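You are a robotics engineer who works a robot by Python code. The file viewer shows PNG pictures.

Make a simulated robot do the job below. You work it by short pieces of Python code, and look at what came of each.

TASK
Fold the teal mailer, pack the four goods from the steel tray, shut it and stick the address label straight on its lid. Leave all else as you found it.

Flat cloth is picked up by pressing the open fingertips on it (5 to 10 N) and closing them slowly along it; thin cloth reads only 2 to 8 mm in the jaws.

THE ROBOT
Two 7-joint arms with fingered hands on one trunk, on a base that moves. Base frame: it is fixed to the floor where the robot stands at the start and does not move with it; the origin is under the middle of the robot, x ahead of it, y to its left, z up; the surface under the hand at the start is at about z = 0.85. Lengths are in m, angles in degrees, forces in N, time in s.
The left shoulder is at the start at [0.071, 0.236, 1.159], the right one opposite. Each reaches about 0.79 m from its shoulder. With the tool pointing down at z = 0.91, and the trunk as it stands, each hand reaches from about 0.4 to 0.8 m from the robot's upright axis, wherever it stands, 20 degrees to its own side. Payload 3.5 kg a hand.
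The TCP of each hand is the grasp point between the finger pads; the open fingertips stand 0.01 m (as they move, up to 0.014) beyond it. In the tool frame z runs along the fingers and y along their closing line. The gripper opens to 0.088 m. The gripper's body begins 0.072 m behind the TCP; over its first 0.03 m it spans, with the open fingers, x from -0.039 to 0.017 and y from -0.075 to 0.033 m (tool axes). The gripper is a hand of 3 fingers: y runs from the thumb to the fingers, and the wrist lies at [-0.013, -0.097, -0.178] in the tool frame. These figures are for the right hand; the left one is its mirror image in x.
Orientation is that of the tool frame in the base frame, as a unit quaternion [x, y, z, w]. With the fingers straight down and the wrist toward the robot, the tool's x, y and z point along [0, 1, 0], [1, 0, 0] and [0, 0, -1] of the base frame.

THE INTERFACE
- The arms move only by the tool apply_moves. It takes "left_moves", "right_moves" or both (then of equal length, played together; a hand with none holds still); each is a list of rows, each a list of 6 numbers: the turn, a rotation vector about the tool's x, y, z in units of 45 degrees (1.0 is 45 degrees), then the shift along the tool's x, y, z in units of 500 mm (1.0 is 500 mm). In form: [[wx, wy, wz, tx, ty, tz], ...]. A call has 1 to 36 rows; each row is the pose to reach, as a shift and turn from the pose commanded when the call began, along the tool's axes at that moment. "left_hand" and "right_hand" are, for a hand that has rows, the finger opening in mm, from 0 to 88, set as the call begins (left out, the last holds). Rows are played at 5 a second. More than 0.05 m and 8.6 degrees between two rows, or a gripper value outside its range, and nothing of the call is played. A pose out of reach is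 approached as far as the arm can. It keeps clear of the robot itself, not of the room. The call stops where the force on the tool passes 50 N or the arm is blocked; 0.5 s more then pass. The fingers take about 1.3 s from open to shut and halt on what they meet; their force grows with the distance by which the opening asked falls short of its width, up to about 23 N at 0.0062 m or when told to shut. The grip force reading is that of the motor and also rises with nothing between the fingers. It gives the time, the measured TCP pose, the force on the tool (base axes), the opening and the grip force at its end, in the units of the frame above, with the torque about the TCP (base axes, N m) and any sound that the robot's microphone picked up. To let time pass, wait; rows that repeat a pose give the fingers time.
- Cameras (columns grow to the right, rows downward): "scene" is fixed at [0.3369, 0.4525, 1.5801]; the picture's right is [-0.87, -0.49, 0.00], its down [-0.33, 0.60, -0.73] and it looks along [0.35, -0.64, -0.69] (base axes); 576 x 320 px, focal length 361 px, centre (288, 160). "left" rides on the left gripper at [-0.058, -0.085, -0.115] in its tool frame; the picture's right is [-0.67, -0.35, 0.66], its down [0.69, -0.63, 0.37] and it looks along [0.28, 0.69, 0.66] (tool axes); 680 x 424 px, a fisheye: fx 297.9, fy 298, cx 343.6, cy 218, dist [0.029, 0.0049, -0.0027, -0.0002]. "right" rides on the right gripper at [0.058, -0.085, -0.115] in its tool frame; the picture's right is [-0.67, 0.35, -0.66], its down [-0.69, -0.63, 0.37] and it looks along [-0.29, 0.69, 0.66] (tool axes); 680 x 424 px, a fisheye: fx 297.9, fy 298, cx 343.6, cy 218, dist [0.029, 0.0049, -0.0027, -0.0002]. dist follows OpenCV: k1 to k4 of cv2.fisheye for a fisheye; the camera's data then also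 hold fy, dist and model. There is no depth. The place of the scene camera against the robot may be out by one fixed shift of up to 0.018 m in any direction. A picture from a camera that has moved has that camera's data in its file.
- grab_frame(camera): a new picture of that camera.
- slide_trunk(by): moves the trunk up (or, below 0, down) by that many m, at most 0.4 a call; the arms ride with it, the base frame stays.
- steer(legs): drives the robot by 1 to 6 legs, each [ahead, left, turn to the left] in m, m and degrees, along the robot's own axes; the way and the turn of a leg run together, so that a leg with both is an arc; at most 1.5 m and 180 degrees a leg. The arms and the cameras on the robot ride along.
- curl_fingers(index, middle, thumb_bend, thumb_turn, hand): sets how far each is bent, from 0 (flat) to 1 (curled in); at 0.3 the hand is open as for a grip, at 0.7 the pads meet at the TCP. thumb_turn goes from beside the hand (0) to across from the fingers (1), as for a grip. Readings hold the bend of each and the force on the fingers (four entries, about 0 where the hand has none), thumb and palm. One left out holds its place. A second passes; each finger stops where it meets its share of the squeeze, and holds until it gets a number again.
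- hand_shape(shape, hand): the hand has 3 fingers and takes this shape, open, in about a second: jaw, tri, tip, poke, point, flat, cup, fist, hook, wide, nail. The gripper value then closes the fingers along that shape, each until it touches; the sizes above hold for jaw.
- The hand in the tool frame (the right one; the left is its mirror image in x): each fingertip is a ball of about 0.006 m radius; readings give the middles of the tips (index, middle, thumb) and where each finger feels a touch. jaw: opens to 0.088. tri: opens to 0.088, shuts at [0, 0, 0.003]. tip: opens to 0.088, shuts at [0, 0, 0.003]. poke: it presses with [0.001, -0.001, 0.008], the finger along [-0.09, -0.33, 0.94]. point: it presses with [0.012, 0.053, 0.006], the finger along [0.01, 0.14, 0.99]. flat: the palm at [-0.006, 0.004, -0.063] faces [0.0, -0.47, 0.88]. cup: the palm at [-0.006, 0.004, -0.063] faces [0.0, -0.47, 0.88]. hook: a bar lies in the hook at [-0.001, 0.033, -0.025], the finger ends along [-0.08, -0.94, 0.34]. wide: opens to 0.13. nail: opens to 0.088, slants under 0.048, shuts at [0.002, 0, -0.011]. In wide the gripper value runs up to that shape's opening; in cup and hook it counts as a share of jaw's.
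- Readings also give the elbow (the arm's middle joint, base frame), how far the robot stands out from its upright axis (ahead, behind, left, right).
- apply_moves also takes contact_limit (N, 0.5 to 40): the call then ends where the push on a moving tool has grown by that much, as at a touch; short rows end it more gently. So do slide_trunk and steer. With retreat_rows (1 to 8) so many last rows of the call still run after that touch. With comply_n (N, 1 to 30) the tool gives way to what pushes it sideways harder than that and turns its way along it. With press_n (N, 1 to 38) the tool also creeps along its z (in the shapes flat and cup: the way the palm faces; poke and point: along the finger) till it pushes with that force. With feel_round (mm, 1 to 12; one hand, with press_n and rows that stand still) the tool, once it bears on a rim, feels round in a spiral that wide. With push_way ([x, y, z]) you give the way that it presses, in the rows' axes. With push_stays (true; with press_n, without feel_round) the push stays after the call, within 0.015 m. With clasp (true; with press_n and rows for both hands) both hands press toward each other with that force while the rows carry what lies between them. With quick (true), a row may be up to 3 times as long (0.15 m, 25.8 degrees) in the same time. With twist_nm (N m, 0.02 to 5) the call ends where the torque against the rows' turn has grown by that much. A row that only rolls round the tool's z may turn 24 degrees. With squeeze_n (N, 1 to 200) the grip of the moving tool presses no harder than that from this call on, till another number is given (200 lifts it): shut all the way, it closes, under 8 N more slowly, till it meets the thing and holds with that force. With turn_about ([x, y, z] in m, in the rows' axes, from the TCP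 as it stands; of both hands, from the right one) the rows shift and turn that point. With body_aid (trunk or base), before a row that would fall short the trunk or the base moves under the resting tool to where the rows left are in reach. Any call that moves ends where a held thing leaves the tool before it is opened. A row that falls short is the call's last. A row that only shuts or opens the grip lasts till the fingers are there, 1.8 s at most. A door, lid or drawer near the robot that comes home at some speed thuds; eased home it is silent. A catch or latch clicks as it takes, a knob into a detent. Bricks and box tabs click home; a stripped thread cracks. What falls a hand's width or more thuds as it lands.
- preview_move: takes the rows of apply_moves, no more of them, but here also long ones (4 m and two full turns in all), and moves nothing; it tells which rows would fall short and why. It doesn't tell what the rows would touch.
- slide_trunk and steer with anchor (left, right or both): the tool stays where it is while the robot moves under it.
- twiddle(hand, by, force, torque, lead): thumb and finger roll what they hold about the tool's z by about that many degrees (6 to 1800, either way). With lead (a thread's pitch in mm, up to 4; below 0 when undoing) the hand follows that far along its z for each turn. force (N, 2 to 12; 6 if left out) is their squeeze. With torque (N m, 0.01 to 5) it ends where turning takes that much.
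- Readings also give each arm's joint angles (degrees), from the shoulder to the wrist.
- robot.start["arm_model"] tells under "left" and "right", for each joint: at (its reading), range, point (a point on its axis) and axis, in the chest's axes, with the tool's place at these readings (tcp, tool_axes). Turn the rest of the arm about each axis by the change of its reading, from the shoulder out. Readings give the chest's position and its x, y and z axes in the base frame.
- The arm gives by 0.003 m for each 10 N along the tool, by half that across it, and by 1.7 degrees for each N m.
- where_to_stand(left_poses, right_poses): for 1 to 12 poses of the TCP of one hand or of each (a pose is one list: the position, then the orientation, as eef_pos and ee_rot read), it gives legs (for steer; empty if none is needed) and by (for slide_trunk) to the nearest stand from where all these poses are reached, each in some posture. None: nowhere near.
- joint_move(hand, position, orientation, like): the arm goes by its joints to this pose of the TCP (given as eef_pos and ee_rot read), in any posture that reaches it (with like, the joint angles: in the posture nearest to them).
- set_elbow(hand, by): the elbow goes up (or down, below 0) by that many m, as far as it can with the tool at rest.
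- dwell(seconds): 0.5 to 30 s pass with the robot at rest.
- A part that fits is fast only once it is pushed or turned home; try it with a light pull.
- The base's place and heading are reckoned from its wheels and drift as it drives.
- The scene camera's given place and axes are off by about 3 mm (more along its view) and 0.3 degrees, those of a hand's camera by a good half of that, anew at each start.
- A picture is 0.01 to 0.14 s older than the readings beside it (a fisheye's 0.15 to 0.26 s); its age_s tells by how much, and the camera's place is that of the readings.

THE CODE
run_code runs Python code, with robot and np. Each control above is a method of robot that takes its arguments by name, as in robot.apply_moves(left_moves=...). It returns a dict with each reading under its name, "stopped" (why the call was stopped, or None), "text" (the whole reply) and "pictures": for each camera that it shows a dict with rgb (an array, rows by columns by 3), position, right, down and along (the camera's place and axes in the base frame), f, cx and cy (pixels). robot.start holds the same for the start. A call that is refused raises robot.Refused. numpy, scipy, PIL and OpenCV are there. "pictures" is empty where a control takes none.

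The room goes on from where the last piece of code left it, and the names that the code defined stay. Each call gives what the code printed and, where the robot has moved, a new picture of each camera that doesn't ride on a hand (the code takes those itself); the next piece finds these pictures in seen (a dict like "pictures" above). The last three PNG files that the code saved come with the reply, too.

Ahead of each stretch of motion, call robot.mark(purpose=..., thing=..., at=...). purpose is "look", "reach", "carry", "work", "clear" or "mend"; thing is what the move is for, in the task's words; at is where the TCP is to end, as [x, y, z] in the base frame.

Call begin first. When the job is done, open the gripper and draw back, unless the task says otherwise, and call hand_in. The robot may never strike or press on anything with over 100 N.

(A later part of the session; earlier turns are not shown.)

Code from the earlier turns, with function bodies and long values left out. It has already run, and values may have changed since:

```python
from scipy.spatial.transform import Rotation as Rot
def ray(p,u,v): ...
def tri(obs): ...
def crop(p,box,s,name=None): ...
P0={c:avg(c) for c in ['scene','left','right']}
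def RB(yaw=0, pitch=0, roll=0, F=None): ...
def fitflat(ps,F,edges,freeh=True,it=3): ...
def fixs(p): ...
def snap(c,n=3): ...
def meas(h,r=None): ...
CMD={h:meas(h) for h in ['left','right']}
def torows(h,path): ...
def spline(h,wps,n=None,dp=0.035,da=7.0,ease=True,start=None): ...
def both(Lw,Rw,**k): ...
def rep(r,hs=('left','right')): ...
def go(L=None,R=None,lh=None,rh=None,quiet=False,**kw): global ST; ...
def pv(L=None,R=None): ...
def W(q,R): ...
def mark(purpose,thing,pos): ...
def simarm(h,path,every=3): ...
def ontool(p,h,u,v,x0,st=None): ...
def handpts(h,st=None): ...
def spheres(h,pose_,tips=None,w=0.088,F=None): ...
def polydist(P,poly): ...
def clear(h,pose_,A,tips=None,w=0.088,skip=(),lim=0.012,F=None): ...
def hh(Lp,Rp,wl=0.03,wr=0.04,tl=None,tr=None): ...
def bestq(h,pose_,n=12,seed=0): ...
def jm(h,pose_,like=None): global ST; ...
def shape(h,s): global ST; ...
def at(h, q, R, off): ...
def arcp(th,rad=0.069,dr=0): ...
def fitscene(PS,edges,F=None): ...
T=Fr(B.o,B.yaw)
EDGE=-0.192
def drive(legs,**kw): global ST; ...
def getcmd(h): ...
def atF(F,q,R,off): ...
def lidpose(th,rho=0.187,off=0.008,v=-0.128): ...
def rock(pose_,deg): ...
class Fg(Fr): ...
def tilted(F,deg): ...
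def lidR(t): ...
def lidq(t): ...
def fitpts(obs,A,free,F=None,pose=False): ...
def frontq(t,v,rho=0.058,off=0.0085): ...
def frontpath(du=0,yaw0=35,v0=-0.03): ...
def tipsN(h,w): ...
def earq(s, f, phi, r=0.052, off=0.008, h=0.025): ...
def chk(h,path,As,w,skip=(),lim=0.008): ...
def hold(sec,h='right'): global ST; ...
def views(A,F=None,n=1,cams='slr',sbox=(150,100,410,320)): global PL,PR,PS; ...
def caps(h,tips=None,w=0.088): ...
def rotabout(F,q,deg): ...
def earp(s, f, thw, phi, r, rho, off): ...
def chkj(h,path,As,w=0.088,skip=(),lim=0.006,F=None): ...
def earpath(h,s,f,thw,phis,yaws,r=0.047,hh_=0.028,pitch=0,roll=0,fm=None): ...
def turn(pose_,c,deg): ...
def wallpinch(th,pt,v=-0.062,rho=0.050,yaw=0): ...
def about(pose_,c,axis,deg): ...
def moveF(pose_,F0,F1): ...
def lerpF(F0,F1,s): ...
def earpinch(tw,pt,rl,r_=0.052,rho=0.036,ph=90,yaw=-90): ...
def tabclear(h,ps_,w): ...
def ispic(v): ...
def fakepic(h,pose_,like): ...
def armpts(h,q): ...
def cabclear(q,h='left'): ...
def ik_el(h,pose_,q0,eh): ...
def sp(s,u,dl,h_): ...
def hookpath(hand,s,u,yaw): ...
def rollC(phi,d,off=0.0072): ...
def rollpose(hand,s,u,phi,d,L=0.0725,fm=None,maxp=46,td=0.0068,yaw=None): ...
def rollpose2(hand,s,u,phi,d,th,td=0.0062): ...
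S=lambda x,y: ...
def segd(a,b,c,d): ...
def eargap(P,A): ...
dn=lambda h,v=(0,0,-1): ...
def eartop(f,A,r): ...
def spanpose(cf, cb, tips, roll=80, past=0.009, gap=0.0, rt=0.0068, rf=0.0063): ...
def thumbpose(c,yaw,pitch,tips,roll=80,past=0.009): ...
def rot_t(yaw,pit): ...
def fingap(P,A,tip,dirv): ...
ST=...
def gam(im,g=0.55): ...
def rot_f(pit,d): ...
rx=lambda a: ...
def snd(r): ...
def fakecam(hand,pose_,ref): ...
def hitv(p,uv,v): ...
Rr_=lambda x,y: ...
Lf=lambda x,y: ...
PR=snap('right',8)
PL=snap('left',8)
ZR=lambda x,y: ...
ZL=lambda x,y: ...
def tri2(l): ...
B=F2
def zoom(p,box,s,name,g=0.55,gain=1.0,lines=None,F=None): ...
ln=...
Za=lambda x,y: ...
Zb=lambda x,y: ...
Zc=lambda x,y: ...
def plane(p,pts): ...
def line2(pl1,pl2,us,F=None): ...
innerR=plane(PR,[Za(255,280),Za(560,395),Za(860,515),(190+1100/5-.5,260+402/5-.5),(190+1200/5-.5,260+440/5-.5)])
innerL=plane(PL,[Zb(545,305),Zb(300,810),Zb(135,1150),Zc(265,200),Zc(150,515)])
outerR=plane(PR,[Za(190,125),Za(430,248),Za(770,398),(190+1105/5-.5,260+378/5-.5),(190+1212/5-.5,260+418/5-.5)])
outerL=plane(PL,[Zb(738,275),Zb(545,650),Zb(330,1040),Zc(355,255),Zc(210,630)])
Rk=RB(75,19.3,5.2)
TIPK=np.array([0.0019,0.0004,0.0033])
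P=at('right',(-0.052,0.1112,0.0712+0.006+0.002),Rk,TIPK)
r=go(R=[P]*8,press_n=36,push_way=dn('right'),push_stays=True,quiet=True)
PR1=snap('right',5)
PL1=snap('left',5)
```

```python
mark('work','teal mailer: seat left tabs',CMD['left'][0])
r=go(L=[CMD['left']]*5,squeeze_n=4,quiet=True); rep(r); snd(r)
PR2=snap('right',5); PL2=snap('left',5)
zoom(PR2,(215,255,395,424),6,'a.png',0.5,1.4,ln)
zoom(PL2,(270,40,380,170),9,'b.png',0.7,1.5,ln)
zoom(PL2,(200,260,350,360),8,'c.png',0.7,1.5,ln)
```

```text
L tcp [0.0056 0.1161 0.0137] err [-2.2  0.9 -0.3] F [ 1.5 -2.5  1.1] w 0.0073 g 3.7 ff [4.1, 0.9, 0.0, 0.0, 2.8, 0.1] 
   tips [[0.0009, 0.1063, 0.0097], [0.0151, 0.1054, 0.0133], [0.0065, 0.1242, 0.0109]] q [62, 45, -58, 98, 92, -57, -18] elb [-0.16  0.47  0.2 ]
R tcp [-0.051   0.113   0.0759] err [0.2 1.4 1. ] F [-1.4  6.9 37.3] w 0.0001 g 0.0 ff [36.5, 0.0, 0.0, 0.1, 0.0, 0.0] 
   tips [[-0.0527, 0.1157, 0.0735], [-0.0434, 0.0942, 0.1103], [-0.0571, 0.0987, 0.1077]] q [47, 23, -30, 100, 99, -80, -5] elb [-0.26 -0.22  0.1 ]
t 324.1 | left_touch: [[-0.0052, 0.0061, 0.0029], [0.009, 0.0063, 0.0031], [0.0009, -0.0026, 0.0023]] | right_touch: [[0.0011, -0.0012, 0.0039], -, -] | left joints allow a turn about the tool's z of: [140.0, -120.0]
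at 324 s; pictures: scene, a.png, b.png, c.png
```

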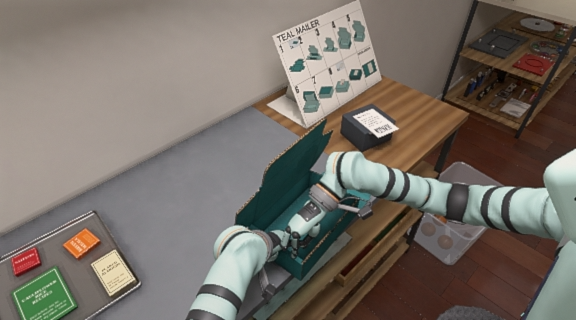

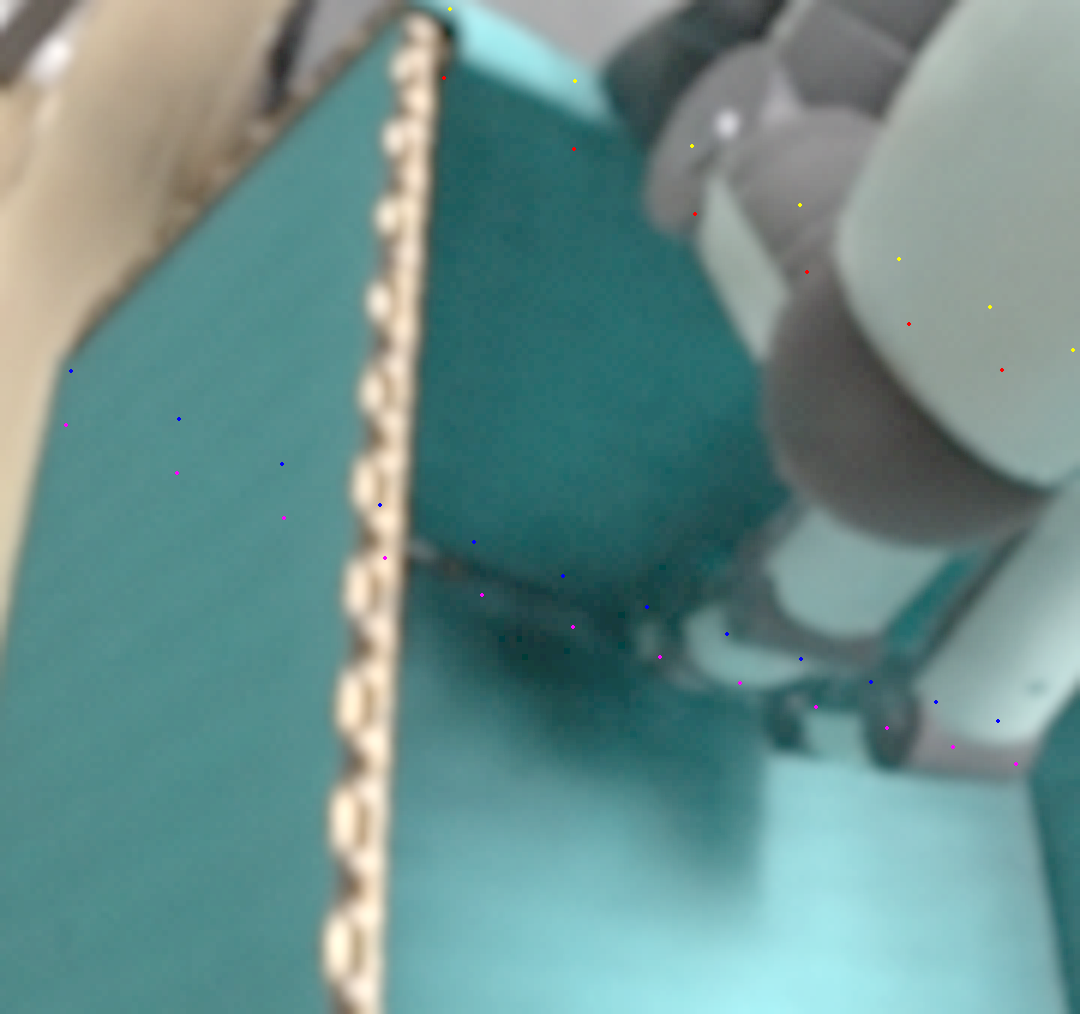

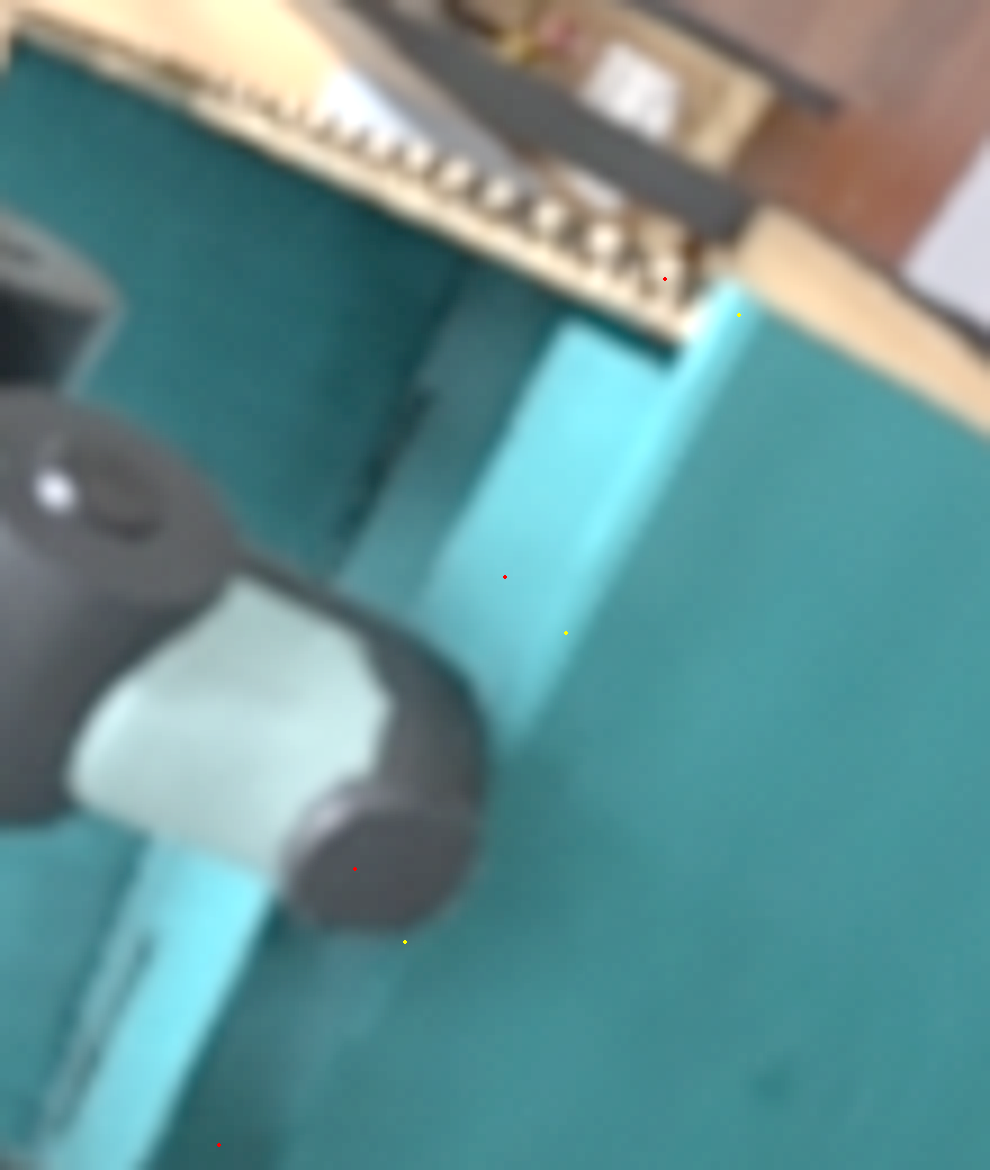

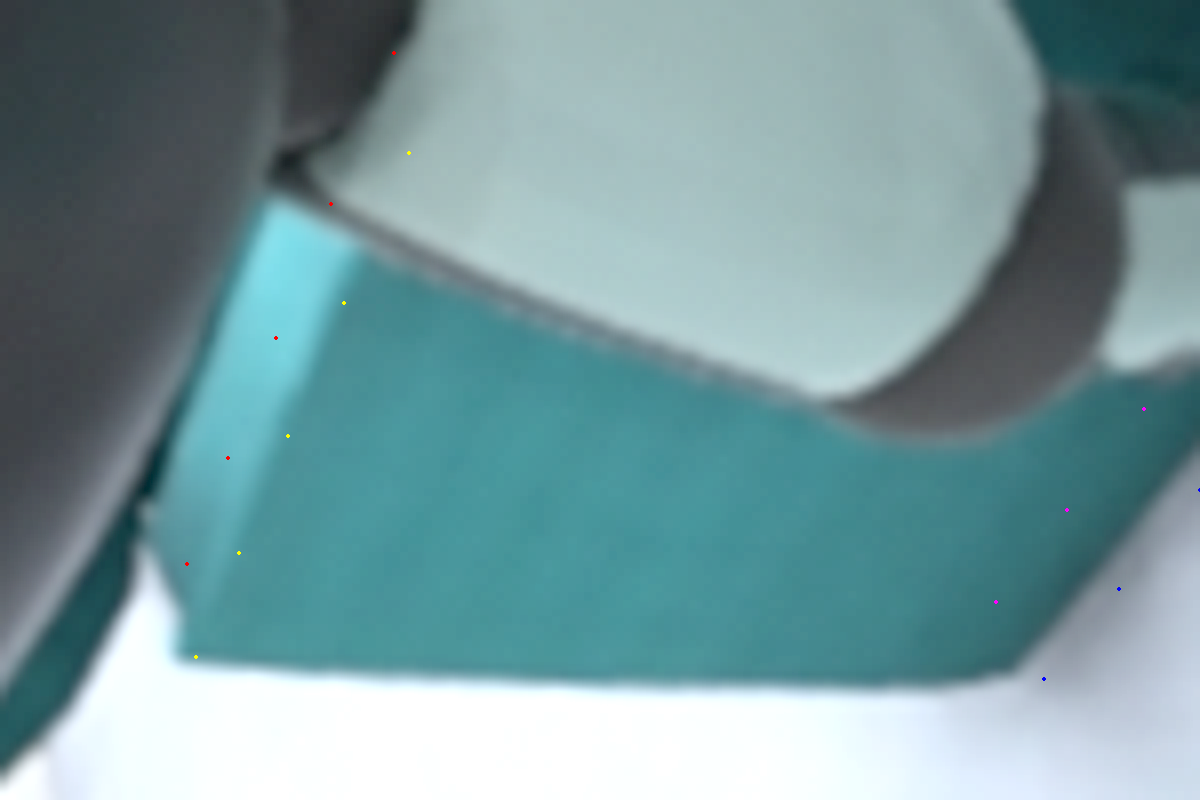

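```python
getcmd('right')
print(B.l(CMD['right'][0]), Rot.from_matrix(Rk.T@CMD['right'][1]).as_rotvec()*57.3)
print(ST['right_fingertips'],ST['right_bend'],ST['right_ft_torque'])
```

```text
right cmd-meas [  0.6  -3.4 -16.2]
[-0.05038355  0.109541    0.0597241 ] [-1.27906865  0.03547112 -0.36494993]
[[0.0021, 0.0012, 0.0032], [-0.0087, -0.0031, -0.0389], [0.0054, -0.0032, -0.0348]] [0.7, 0.93, 1.0, 1.0] [0.13, 0.04, 0.0]
at 324 s; pictures: scene
```

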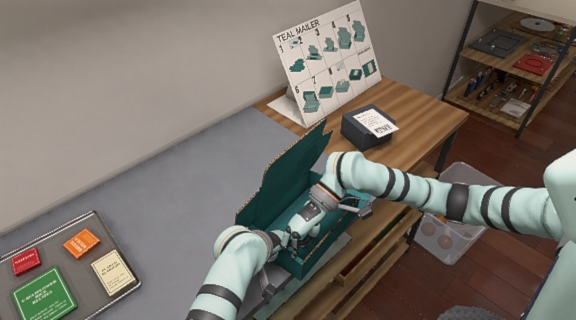

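```python
CMD['right']=(B.w([-0.0504,0.1091,0.0597]),Rk)
P1=at('right',(-0.052,0.1105,0.0795),Rk,TIPK); P2=at('right',(-0.052,0.1082,0.0785),Rk,TIPK)
mark('work','teal mailer: press left inner wall down',P2[0])
r=go(R=[P1,P2],quiet=True); snd(r); rep(r)
PL3=snap('left',3)
r=go(R=[P2]*7,press_n=34,push_way=dn('right'),push_stays=True,quiet=True); rep(r); snd(r)
PR2=snap('right',5); PL2=snap('left',5)
zoom(PR2,(215,255,395,424),6,'a.png',0.5,1.4,ln)
zoom(PL2,(270,40,380,170),9,'b.png',0.7,1.5,ln)
zoom(PL2,(200,260,350,360),8,'c.png',0.7,1.5,ln)
```

```text
L tcp [0.0084 0.1154 0.0137] err [ 0.6  0.3 -0.3] F [ 0.3 -1.3  0. ] w 0.0075 g 4.1 ff [3.1, 0.4, 0.1, 0.1, 3.2, 0.0] 
   tips [[0.0042, 0.106, 0.0095], [0.0179, 0.1047, 0.0133], [0.0094, 0.1241, 0.0112]] q [62, 46, -58, 99, 92, -58, -17] elb [-0.16  0.48  0.2 ]
R tcp [-0.0493  0.1076  0.0805] err [ 1.   1.3 -0.8] F [-0.6  0.5  0.3] w 0.0001 g 0.0 ff [0.1, 0.0, 0.0, 0.0, 0.0, 0.1] 
   tips [[-0.0516, 0.1078, 0.0784], [-0.0415, 0.0895, 0.1153], [-0.0552, 0.094, 0.1126]] q [48, 24, -30, 101, 99, -81, -3] elb [-0.26 -0.22  0.1 ]
t 325.0 | left_touch: [[-0.0052, 0.0042, 0.0029], [0.0089, 0.005, 0.0028], [-0.0001, -0.0038, 0.0021]] | right joints allow a turn about the tool's z of: [110.0, -230.0]
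L tcp [0.008  0.1131 0.0137] err [ 0.2 -2.  -0.3] F [1.8 0.4 0.1] w 0.0097 g 3.5 ff [2.5, 0.3, 0.1, 0.1, 2.5, 0.1] 
   tips [[0.0038, 0.1037, 0.0095], [0.0175, 0.1024, 0.0133], [0.0089, 0.1238, 0.0116]] q [62, 45, -59, 98, 92, -57, -18] elb [-0.16  0.47  0.19]
R tcp [-0.05    0.1072  0.0786] err [0. 0. 0.] F [ 0.  -1.2 35.1] w 0.0001 g 0.1 ff [34.6, 0.0, 0.1, 0.0, 0.0, 0.0] 
   tips [[-0.0523, 0.1074, 0.0765], [-0.0425, 0.0883, 0.113], [-0.0562, 0.0928, 0.1103]] q [47, 24, -30, 100, 99, -80, -5] elb [-0.26 -0.22  0.1 ]
t 326.8 | left_touch: [[-0.0063, 0.0037, 0.0031], [0.0084, 0.0041, 0.0023], [0.0007, -0.005, 0.0018]] | right_touch: [[-0.0013, 0.0037, 0.0068], -, -] | right joints allow a turn about the tool's z of: [110.0, -230.0]
at 327 s; pictures: scene, a.png, b.png, c.png
```

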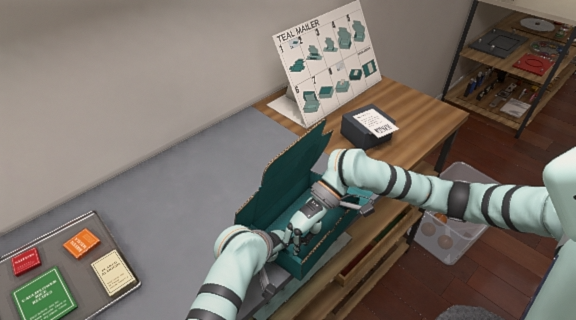

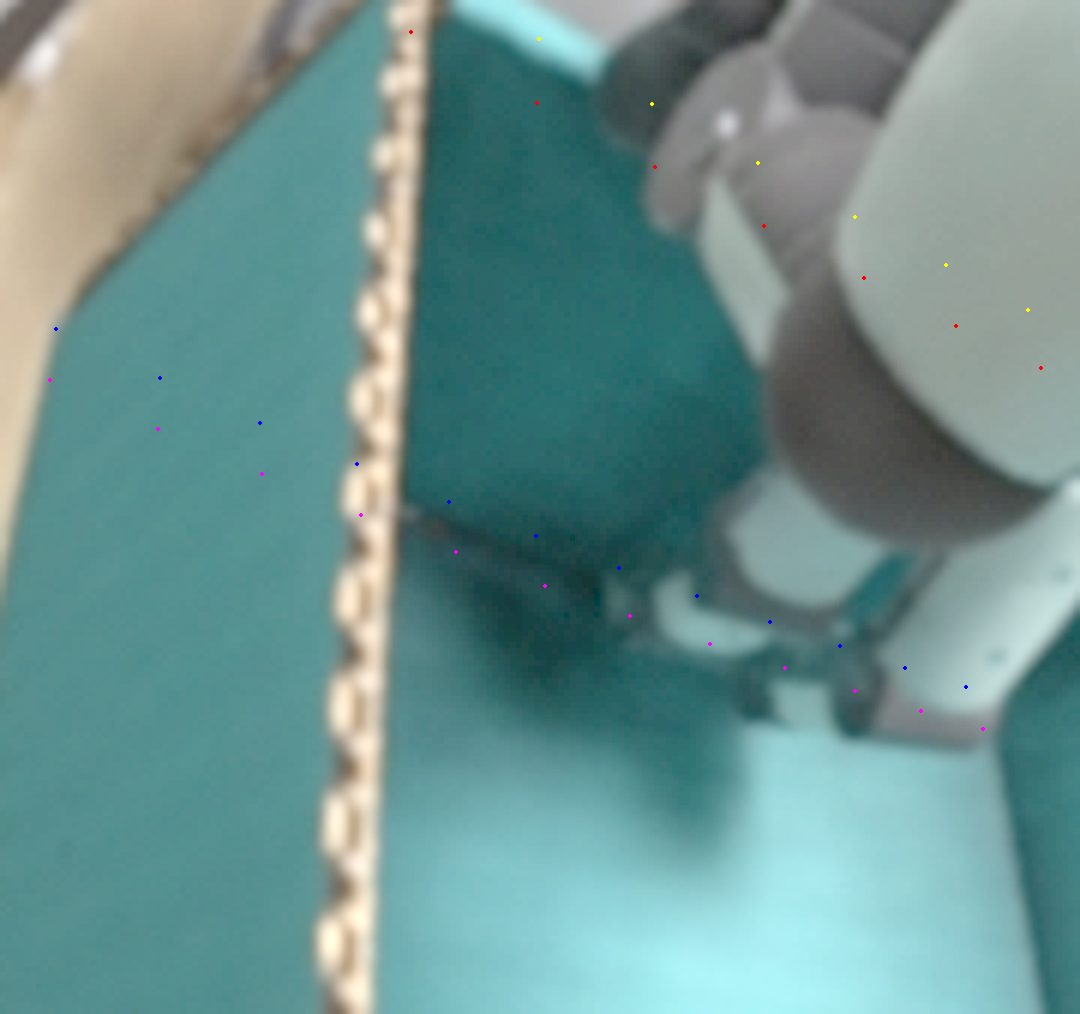

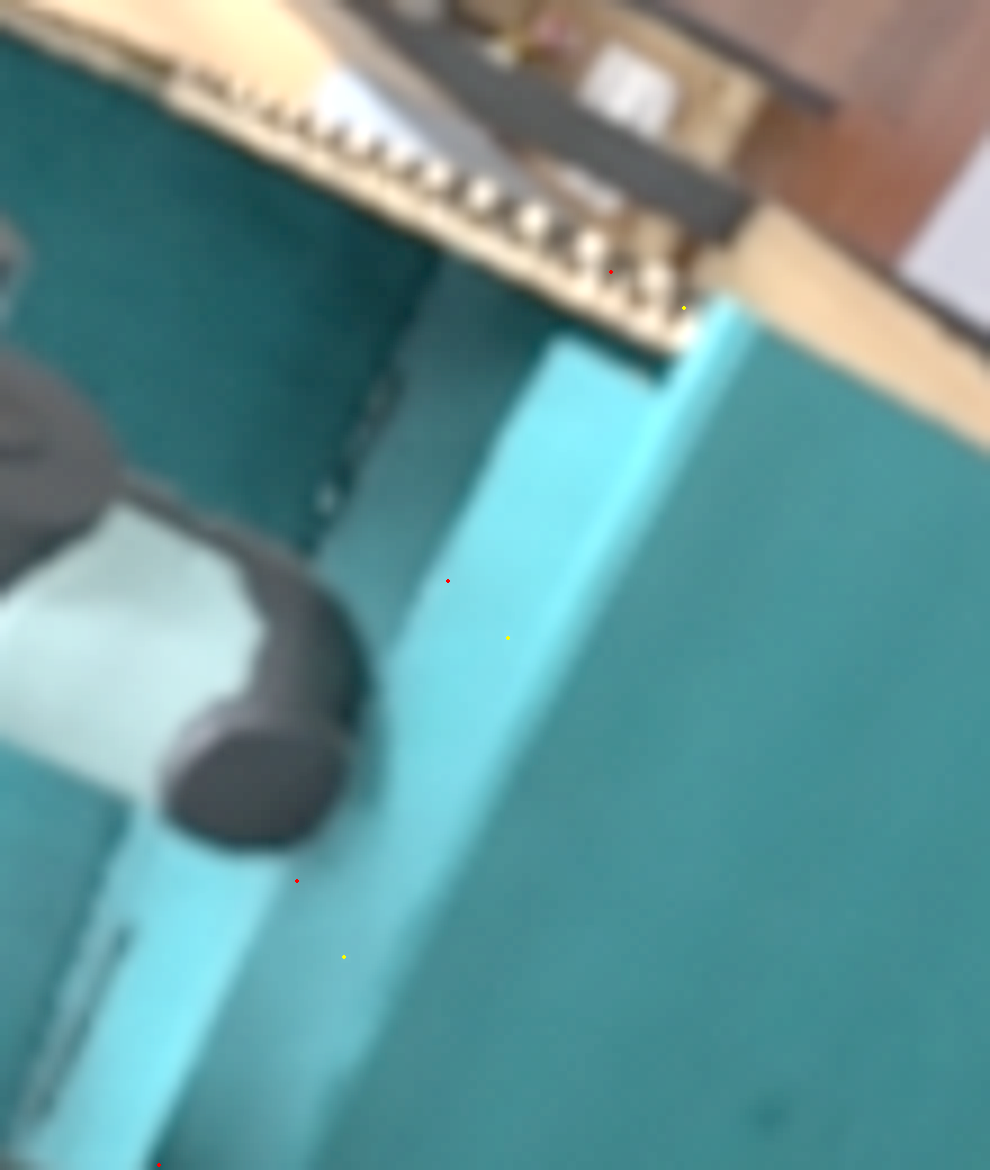

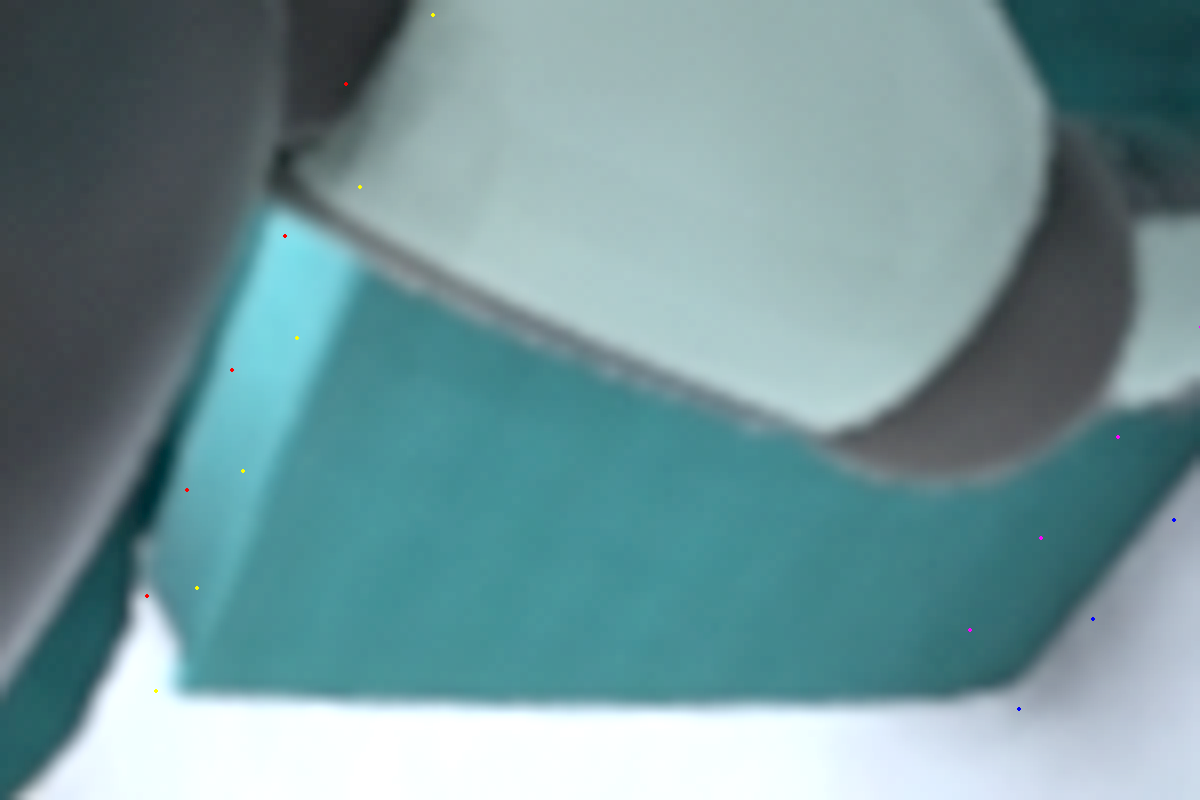

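```python
zoom(PR2,(255,235,475,375),6,'a.png',0.5,1.3,ln)
zoom(PL2,(200,40,490,360),4,'b.png',0.7,1.3,ln)
PS=snap('scene',6)
zoom(PS,(270,220,340,295),14,'c.png',0.6,1.3,ln)
print(ST['right_fingertips'],ST['right_bend'],ST['right_ft_torque'],ST['left_ft_torque'])
```

```text
[[0.0021, -0.0011, 0.002], [-0.0087, -0.0031, -0.0389], [0.0054, -0.0032, -0.0348]] [0.71, 0.93, 1.0, 1.0] [0.18, -0.07, 0.07] [-0.02, 0.0, 0.06]
at 327 s; pictures: a.png, b.png, c.png
```

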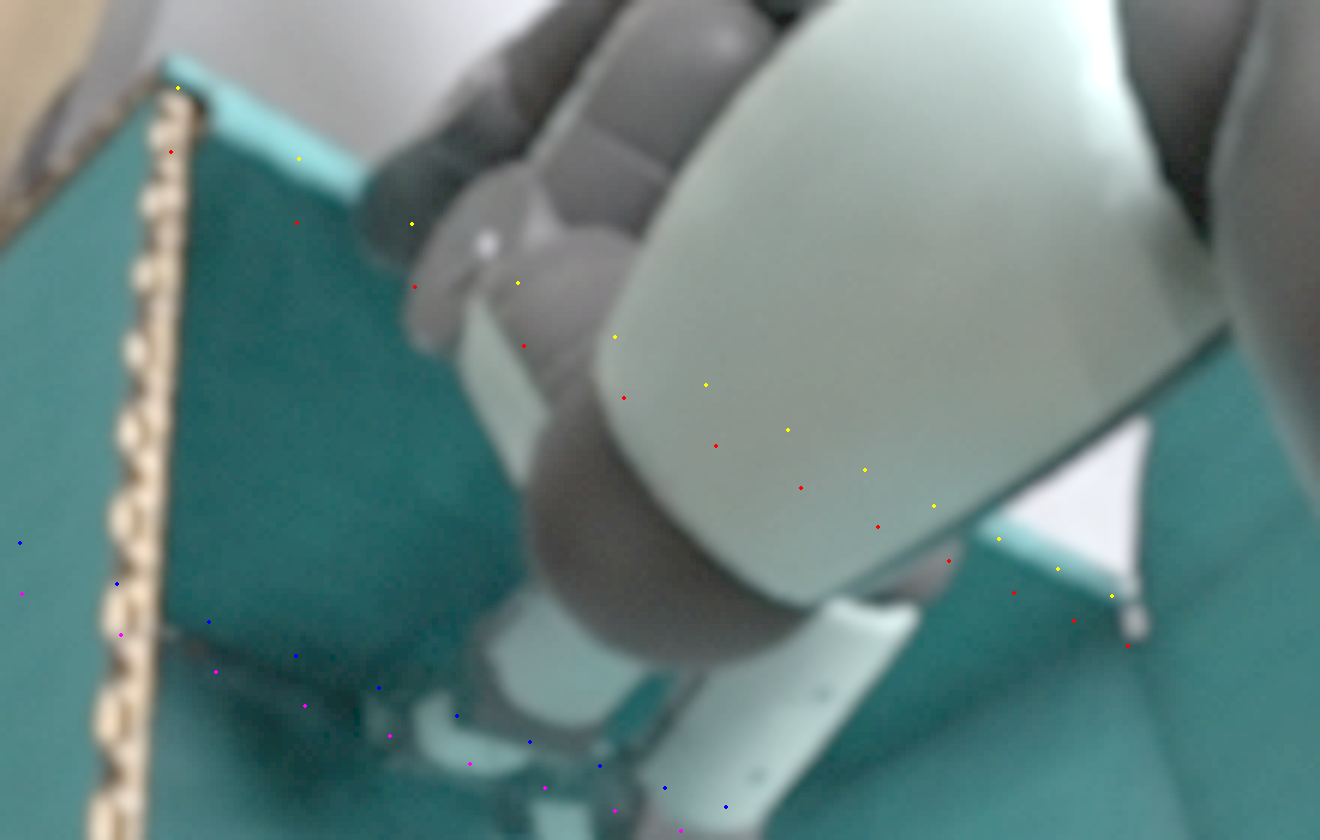

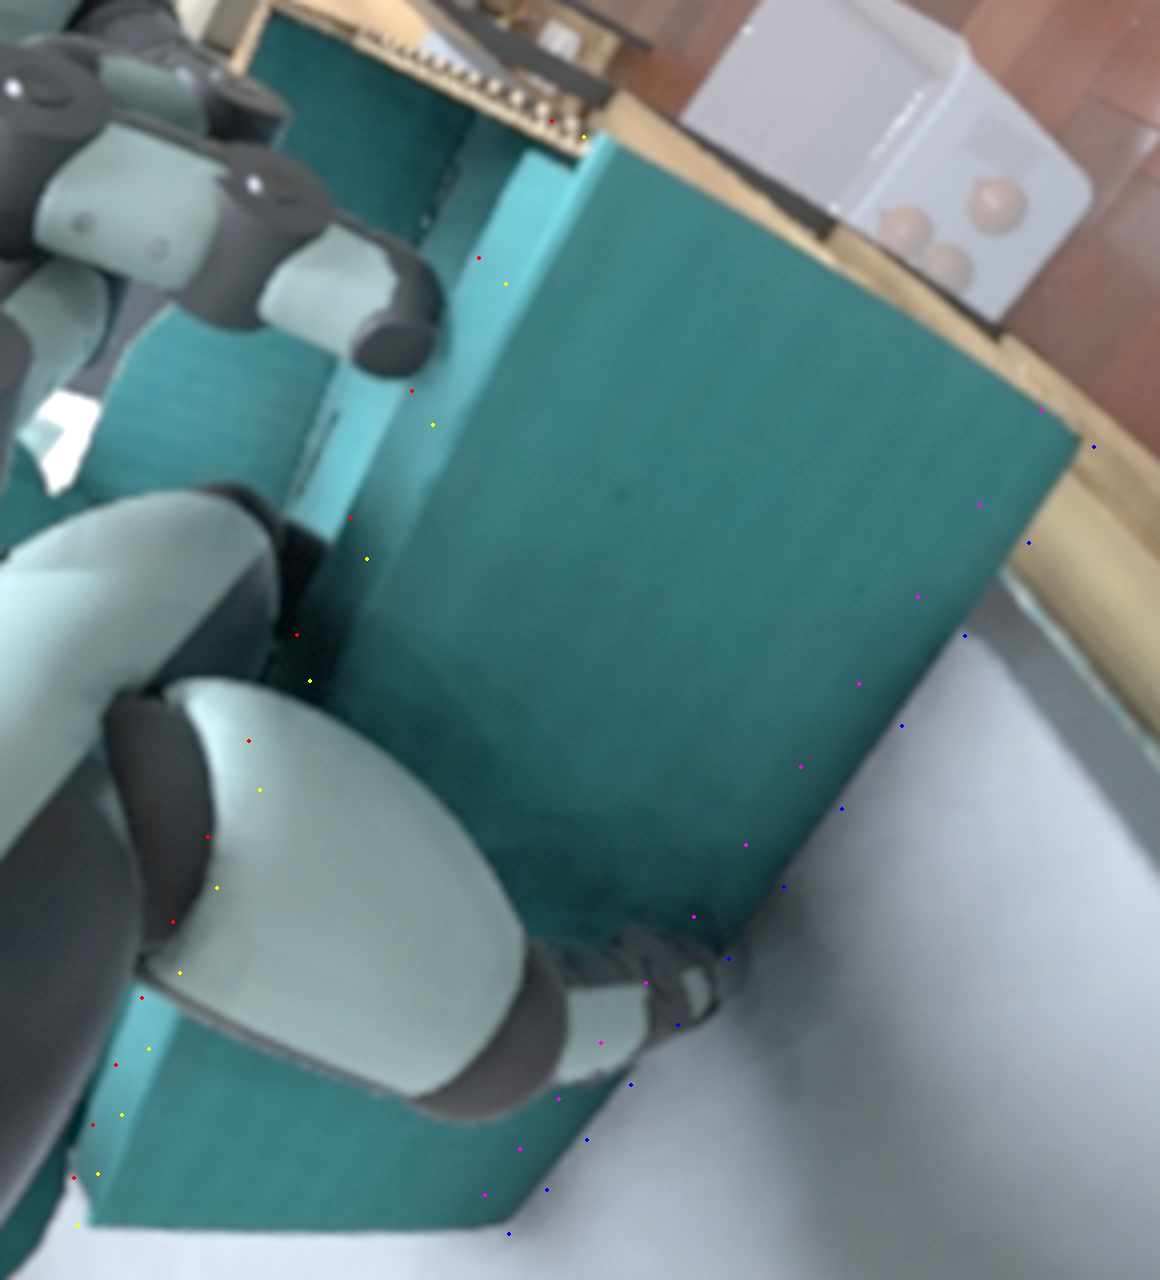

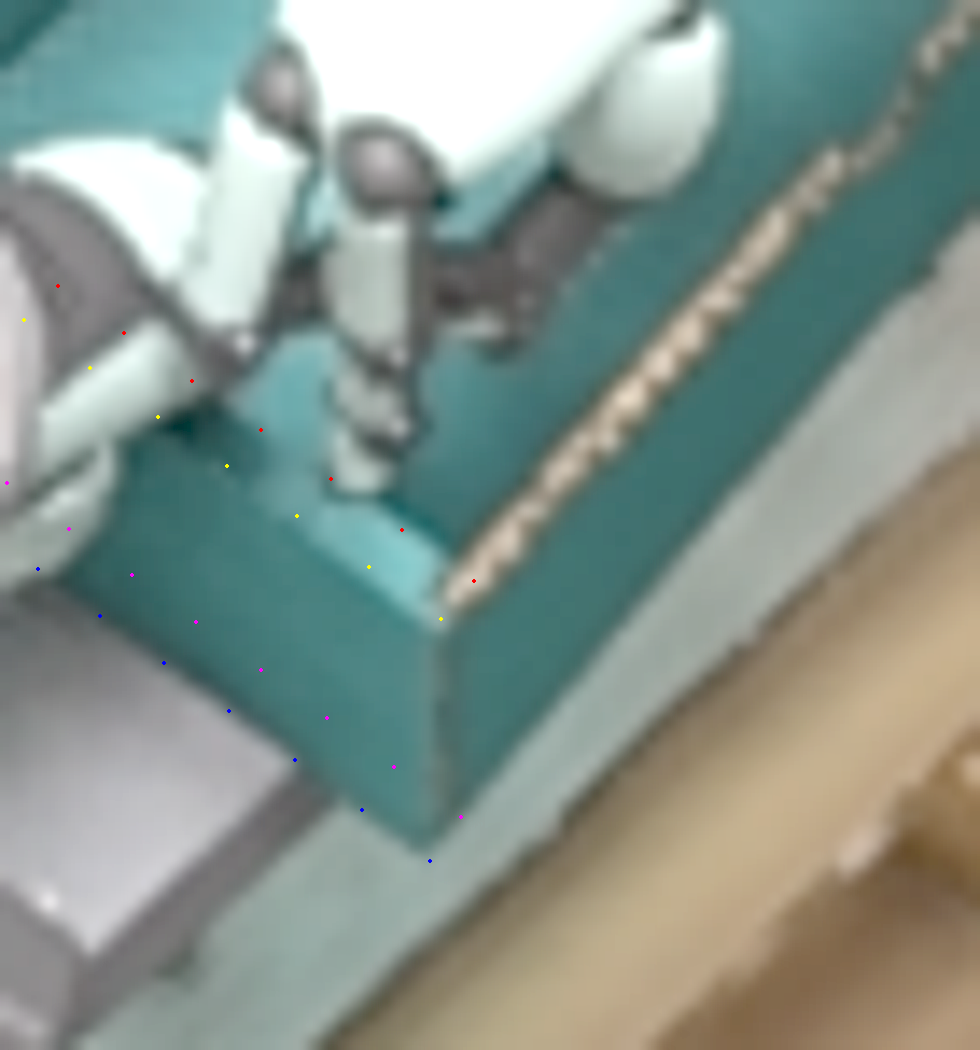

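```python
Ya=lambda x,y:(255+x/6-0.5,235+y/6-0.5)
Yb=lambda x,y:(200+x/4-0.5,40+y/4-0.5)
innerR=plane(PR2,[Ya(212,125),Ya(350,200),Ya(985,532),Ya(1115,600)])
outerR=plane(PR2,[Ya(178,55),Ya(365,168),Ya(1005,517),Ya(1122,580)])
innerL=plane(PL2,[Yb(527,152),Yb(445,320),Yb(330,540),Yb(137,985),Yb(75,1160)])
outerL=plane(PL2,[Yb(615,145),Yb(490,385),Yb(350,650),Yb(180,1015),Yb(103,1205)])
print('inner',line2(innerR,innerL,[-0.06,0,0.06]))
print('outer',line2(outerR,outerL,[-0.06,0,0.06]))
X,e=tri([(PR2,*Ya(168,58)),(PL2,*Yb(605,135))]); print(B.l(X),e)
X,e=tri([(PR2,215+55/6-.5,255+335/6-.5),(PL2,*Yb(1083,438))]); print('bottom front',B.l(X),e)
X,e=tri([(PR,*(np.array(ZR(160,350))-.5)),(PL,*(np.array(ZL(944,478))-.5))]); print('bottom front before',B.l(X),e)
X,e=tri([(PR,*Za(178,130)),(PL,*Zb(722,258))]); print('top front before',B.l(X),e)
X,e=tri([(PR,*Za(245,275)),(PL,*Zb(545,305))]); print('spine inner front before',B.l(X),e)
X,e=tri([(PR2,*Ya(210,125)),(PL2,*Yb(527,152))]); print('spine inner front now',B.l(X),e)
X,e=tri([(PR,*Za(200,200)),(PL,*Zb(680,280))]); print('front wall top end before',B.l(X),e)
X,e=tri([(PR2,*Ya(175,95)),(PL2,*Yb(588,140))]); print('front wall top end now',B.l(X),e)
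```

```text
inner [[-0.06    0.1123  0.071 ]
 [ 0.      0.1126  0.0714]
 [ 0.06    0.1129  0.0717]]
outer [[-0.06    0.1213  0.0684]
 [ 0.      0.1211  0.0687]
 [ 0.06    0.121   0.0689]]
[-0.07507703  0.11977972  0.06883718] [0.000225345584587712, 0.00022534558458796948]
bottom front [-0.0741843   0.11514991 -0.00121766] [4.954853043639733e-05, 4.954853043641355e-05]
bottom front before [-0.07353107  0.11506514  0.00117443] [0.00015660362134175138, 0.00015660362134174943]
top front before [-0.07477565  0.11718419  0.06958529] [0.0003040482998742666, 0.0003040482998743006]
spine inner front before [-0.07054627  0.10835791  0.07115165] [0.0005769436135258794, 0.0005769436135260771]
spine inner front now [-0.07109349  0.11216464  0.07083966] [0.0003778536170990887, 0.00037785361709912006]
front wall top end before [-0.0731642   0.11350586  0.06919716] [5.661981724547264e-06, 5.661981724747587e-06]
front wall top end now [-0.07393033  0.11616663  0.06844433] [4.2872908940397196e-07, 4.287290894342532e-07]
at 327 s; pictures: none, as the robot has not moved
```

```python
def ispic(x): return isinstance(x,dict) and 'rgb' in x and 'position' in x
pics={}
for k,v in list(globals().items()):
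    if ispic(v): pics[k]=v
    elif isinstance(v,dict) and k not in('pics',):
        for k2,v2 in v.items():
            if ispic(v2): pics[f'{k}[{k2}]']=v2
            elif isinstance(v2,dict) and k2=='pictures':
                for k3,v3 in v2.items():
                    if ispic(v3): pics[f'{k}.{k3}']=v3
    elif isinstance(v,(list,tuple)):
        for i,v2 in enumerate(v[:20]):
            if ispic(v2): pics[f'{k}[{i}]']=v2
for k,v in pics.items():
    print(k,v['rgb'].shape,T.l(v['position']).round(3),(v['along']@T.R).round(2))
import os
print(sorted(os.listdir('.'))[:100])
```

```text
seen[scene] (320, 576, 3) [-0.471  0.342  0.728] [ 0.52 -0.51 -0.69]
P0[scene] (320, 576, 3) [-0.471  0.342  0.728] [ 0.52 -0.51 -0.69]
P0[left] (424, 680, 3) [-0.216 -0.05   0.361] [ 0.59  0.47 -0.66]
P0[right] (424, 680, 3) [-0.324 -0.351  0.309] [ 0.75 -0.08 -0.66]
ps (320, 576, 3) [-0.477  0.352  0.728] [ 0.52 -0.51 -0.69]
ps0 (320, 576, 3) [-0.477  0.352  0.728] [ 0.52 -0.51 -0.69]
pp (320, 576, 3) [-0.471  0.35   0.728] [ 0.52 -0.51 -0.69]
PL (424, 680, 3) [-0.225  0.15   0.107] [ 0.48 -0.69 -0.54]
PR (424, 680, 3) [-0.268 -0.05   0.18 ] [ 0.39  0.82 -0.42]
PS (320, 576, 3) [-0.477  0.352  0.728] [ 0.52 -0.51 -0.69]
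C (424, 680, 3) [-0.252  0.152  0.084] [ 0.59 -0.69 -0.43]
g.right (424, 680, 3) [-0.241 -0.195  0.138] [ 0.9   0.28 -0.33]
PR1 (424, 680, 3) [-0.258 -0.057  0.158] [ 0.35  0.85 -0.4 ]
PL1 (424, 680, 3) [-0.225  0.152  0.108] [ 0.49 -0.69 -0.54]
PR2 (424, 680, 3) [-0.258 -0.062  0.161] [ 0.35  0.85 -0.39]
PL2 (424, 680, 3) [-0.226  0.15   0.107] [ 0.48 -0.69 -0.54]
PL3 (424, 680, 3) [-0.224  0.152  0.108] [ 0.48 -0.69 -0.54]
['.link', '.mark', '.new', '.shown', 'a.png', 'b.png', 'c.png', 'left.png', 'now.json', 'pics', 'printed.txt', 'right.png', 'scene.png']
at 327 s; pictures: none, as the robot has not moved
```

```python
L_=sorted(os.listdir('pics')); print(len(L_),L_[:20],L_[-10:])
crop(pics['g.right'],(0,0,680,424),2,'a.png'); crop(P0['left'],(0,0,680,424),2,'b.png'); crop(P0['right'],(0,0,680,424),2,'c.png')
```

```text
1558 ['000_left.json', '000_left.png', '000_right.json', '000_right.png', '000_scene.json', '000_scene.png', '001_scene.json', '001_scene.png', '002_scene.json', '002_scene.png', '003_left.json', '003_left.png', '004_right.json', '004_right.png', '005_scene.json', '005_scene.png', '006_scene.json', '006_scene.png', '007_scene.json', '007_scene.png'] ['995_right.json', '995_right.png', '996_left.json', '996_left.png', '997_left.json', '997_left.png', '998_left.json', '998_left.png', '999_left.json', '999_left.png']
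at 327 s; pictures: a.png, b.png, c.png
```

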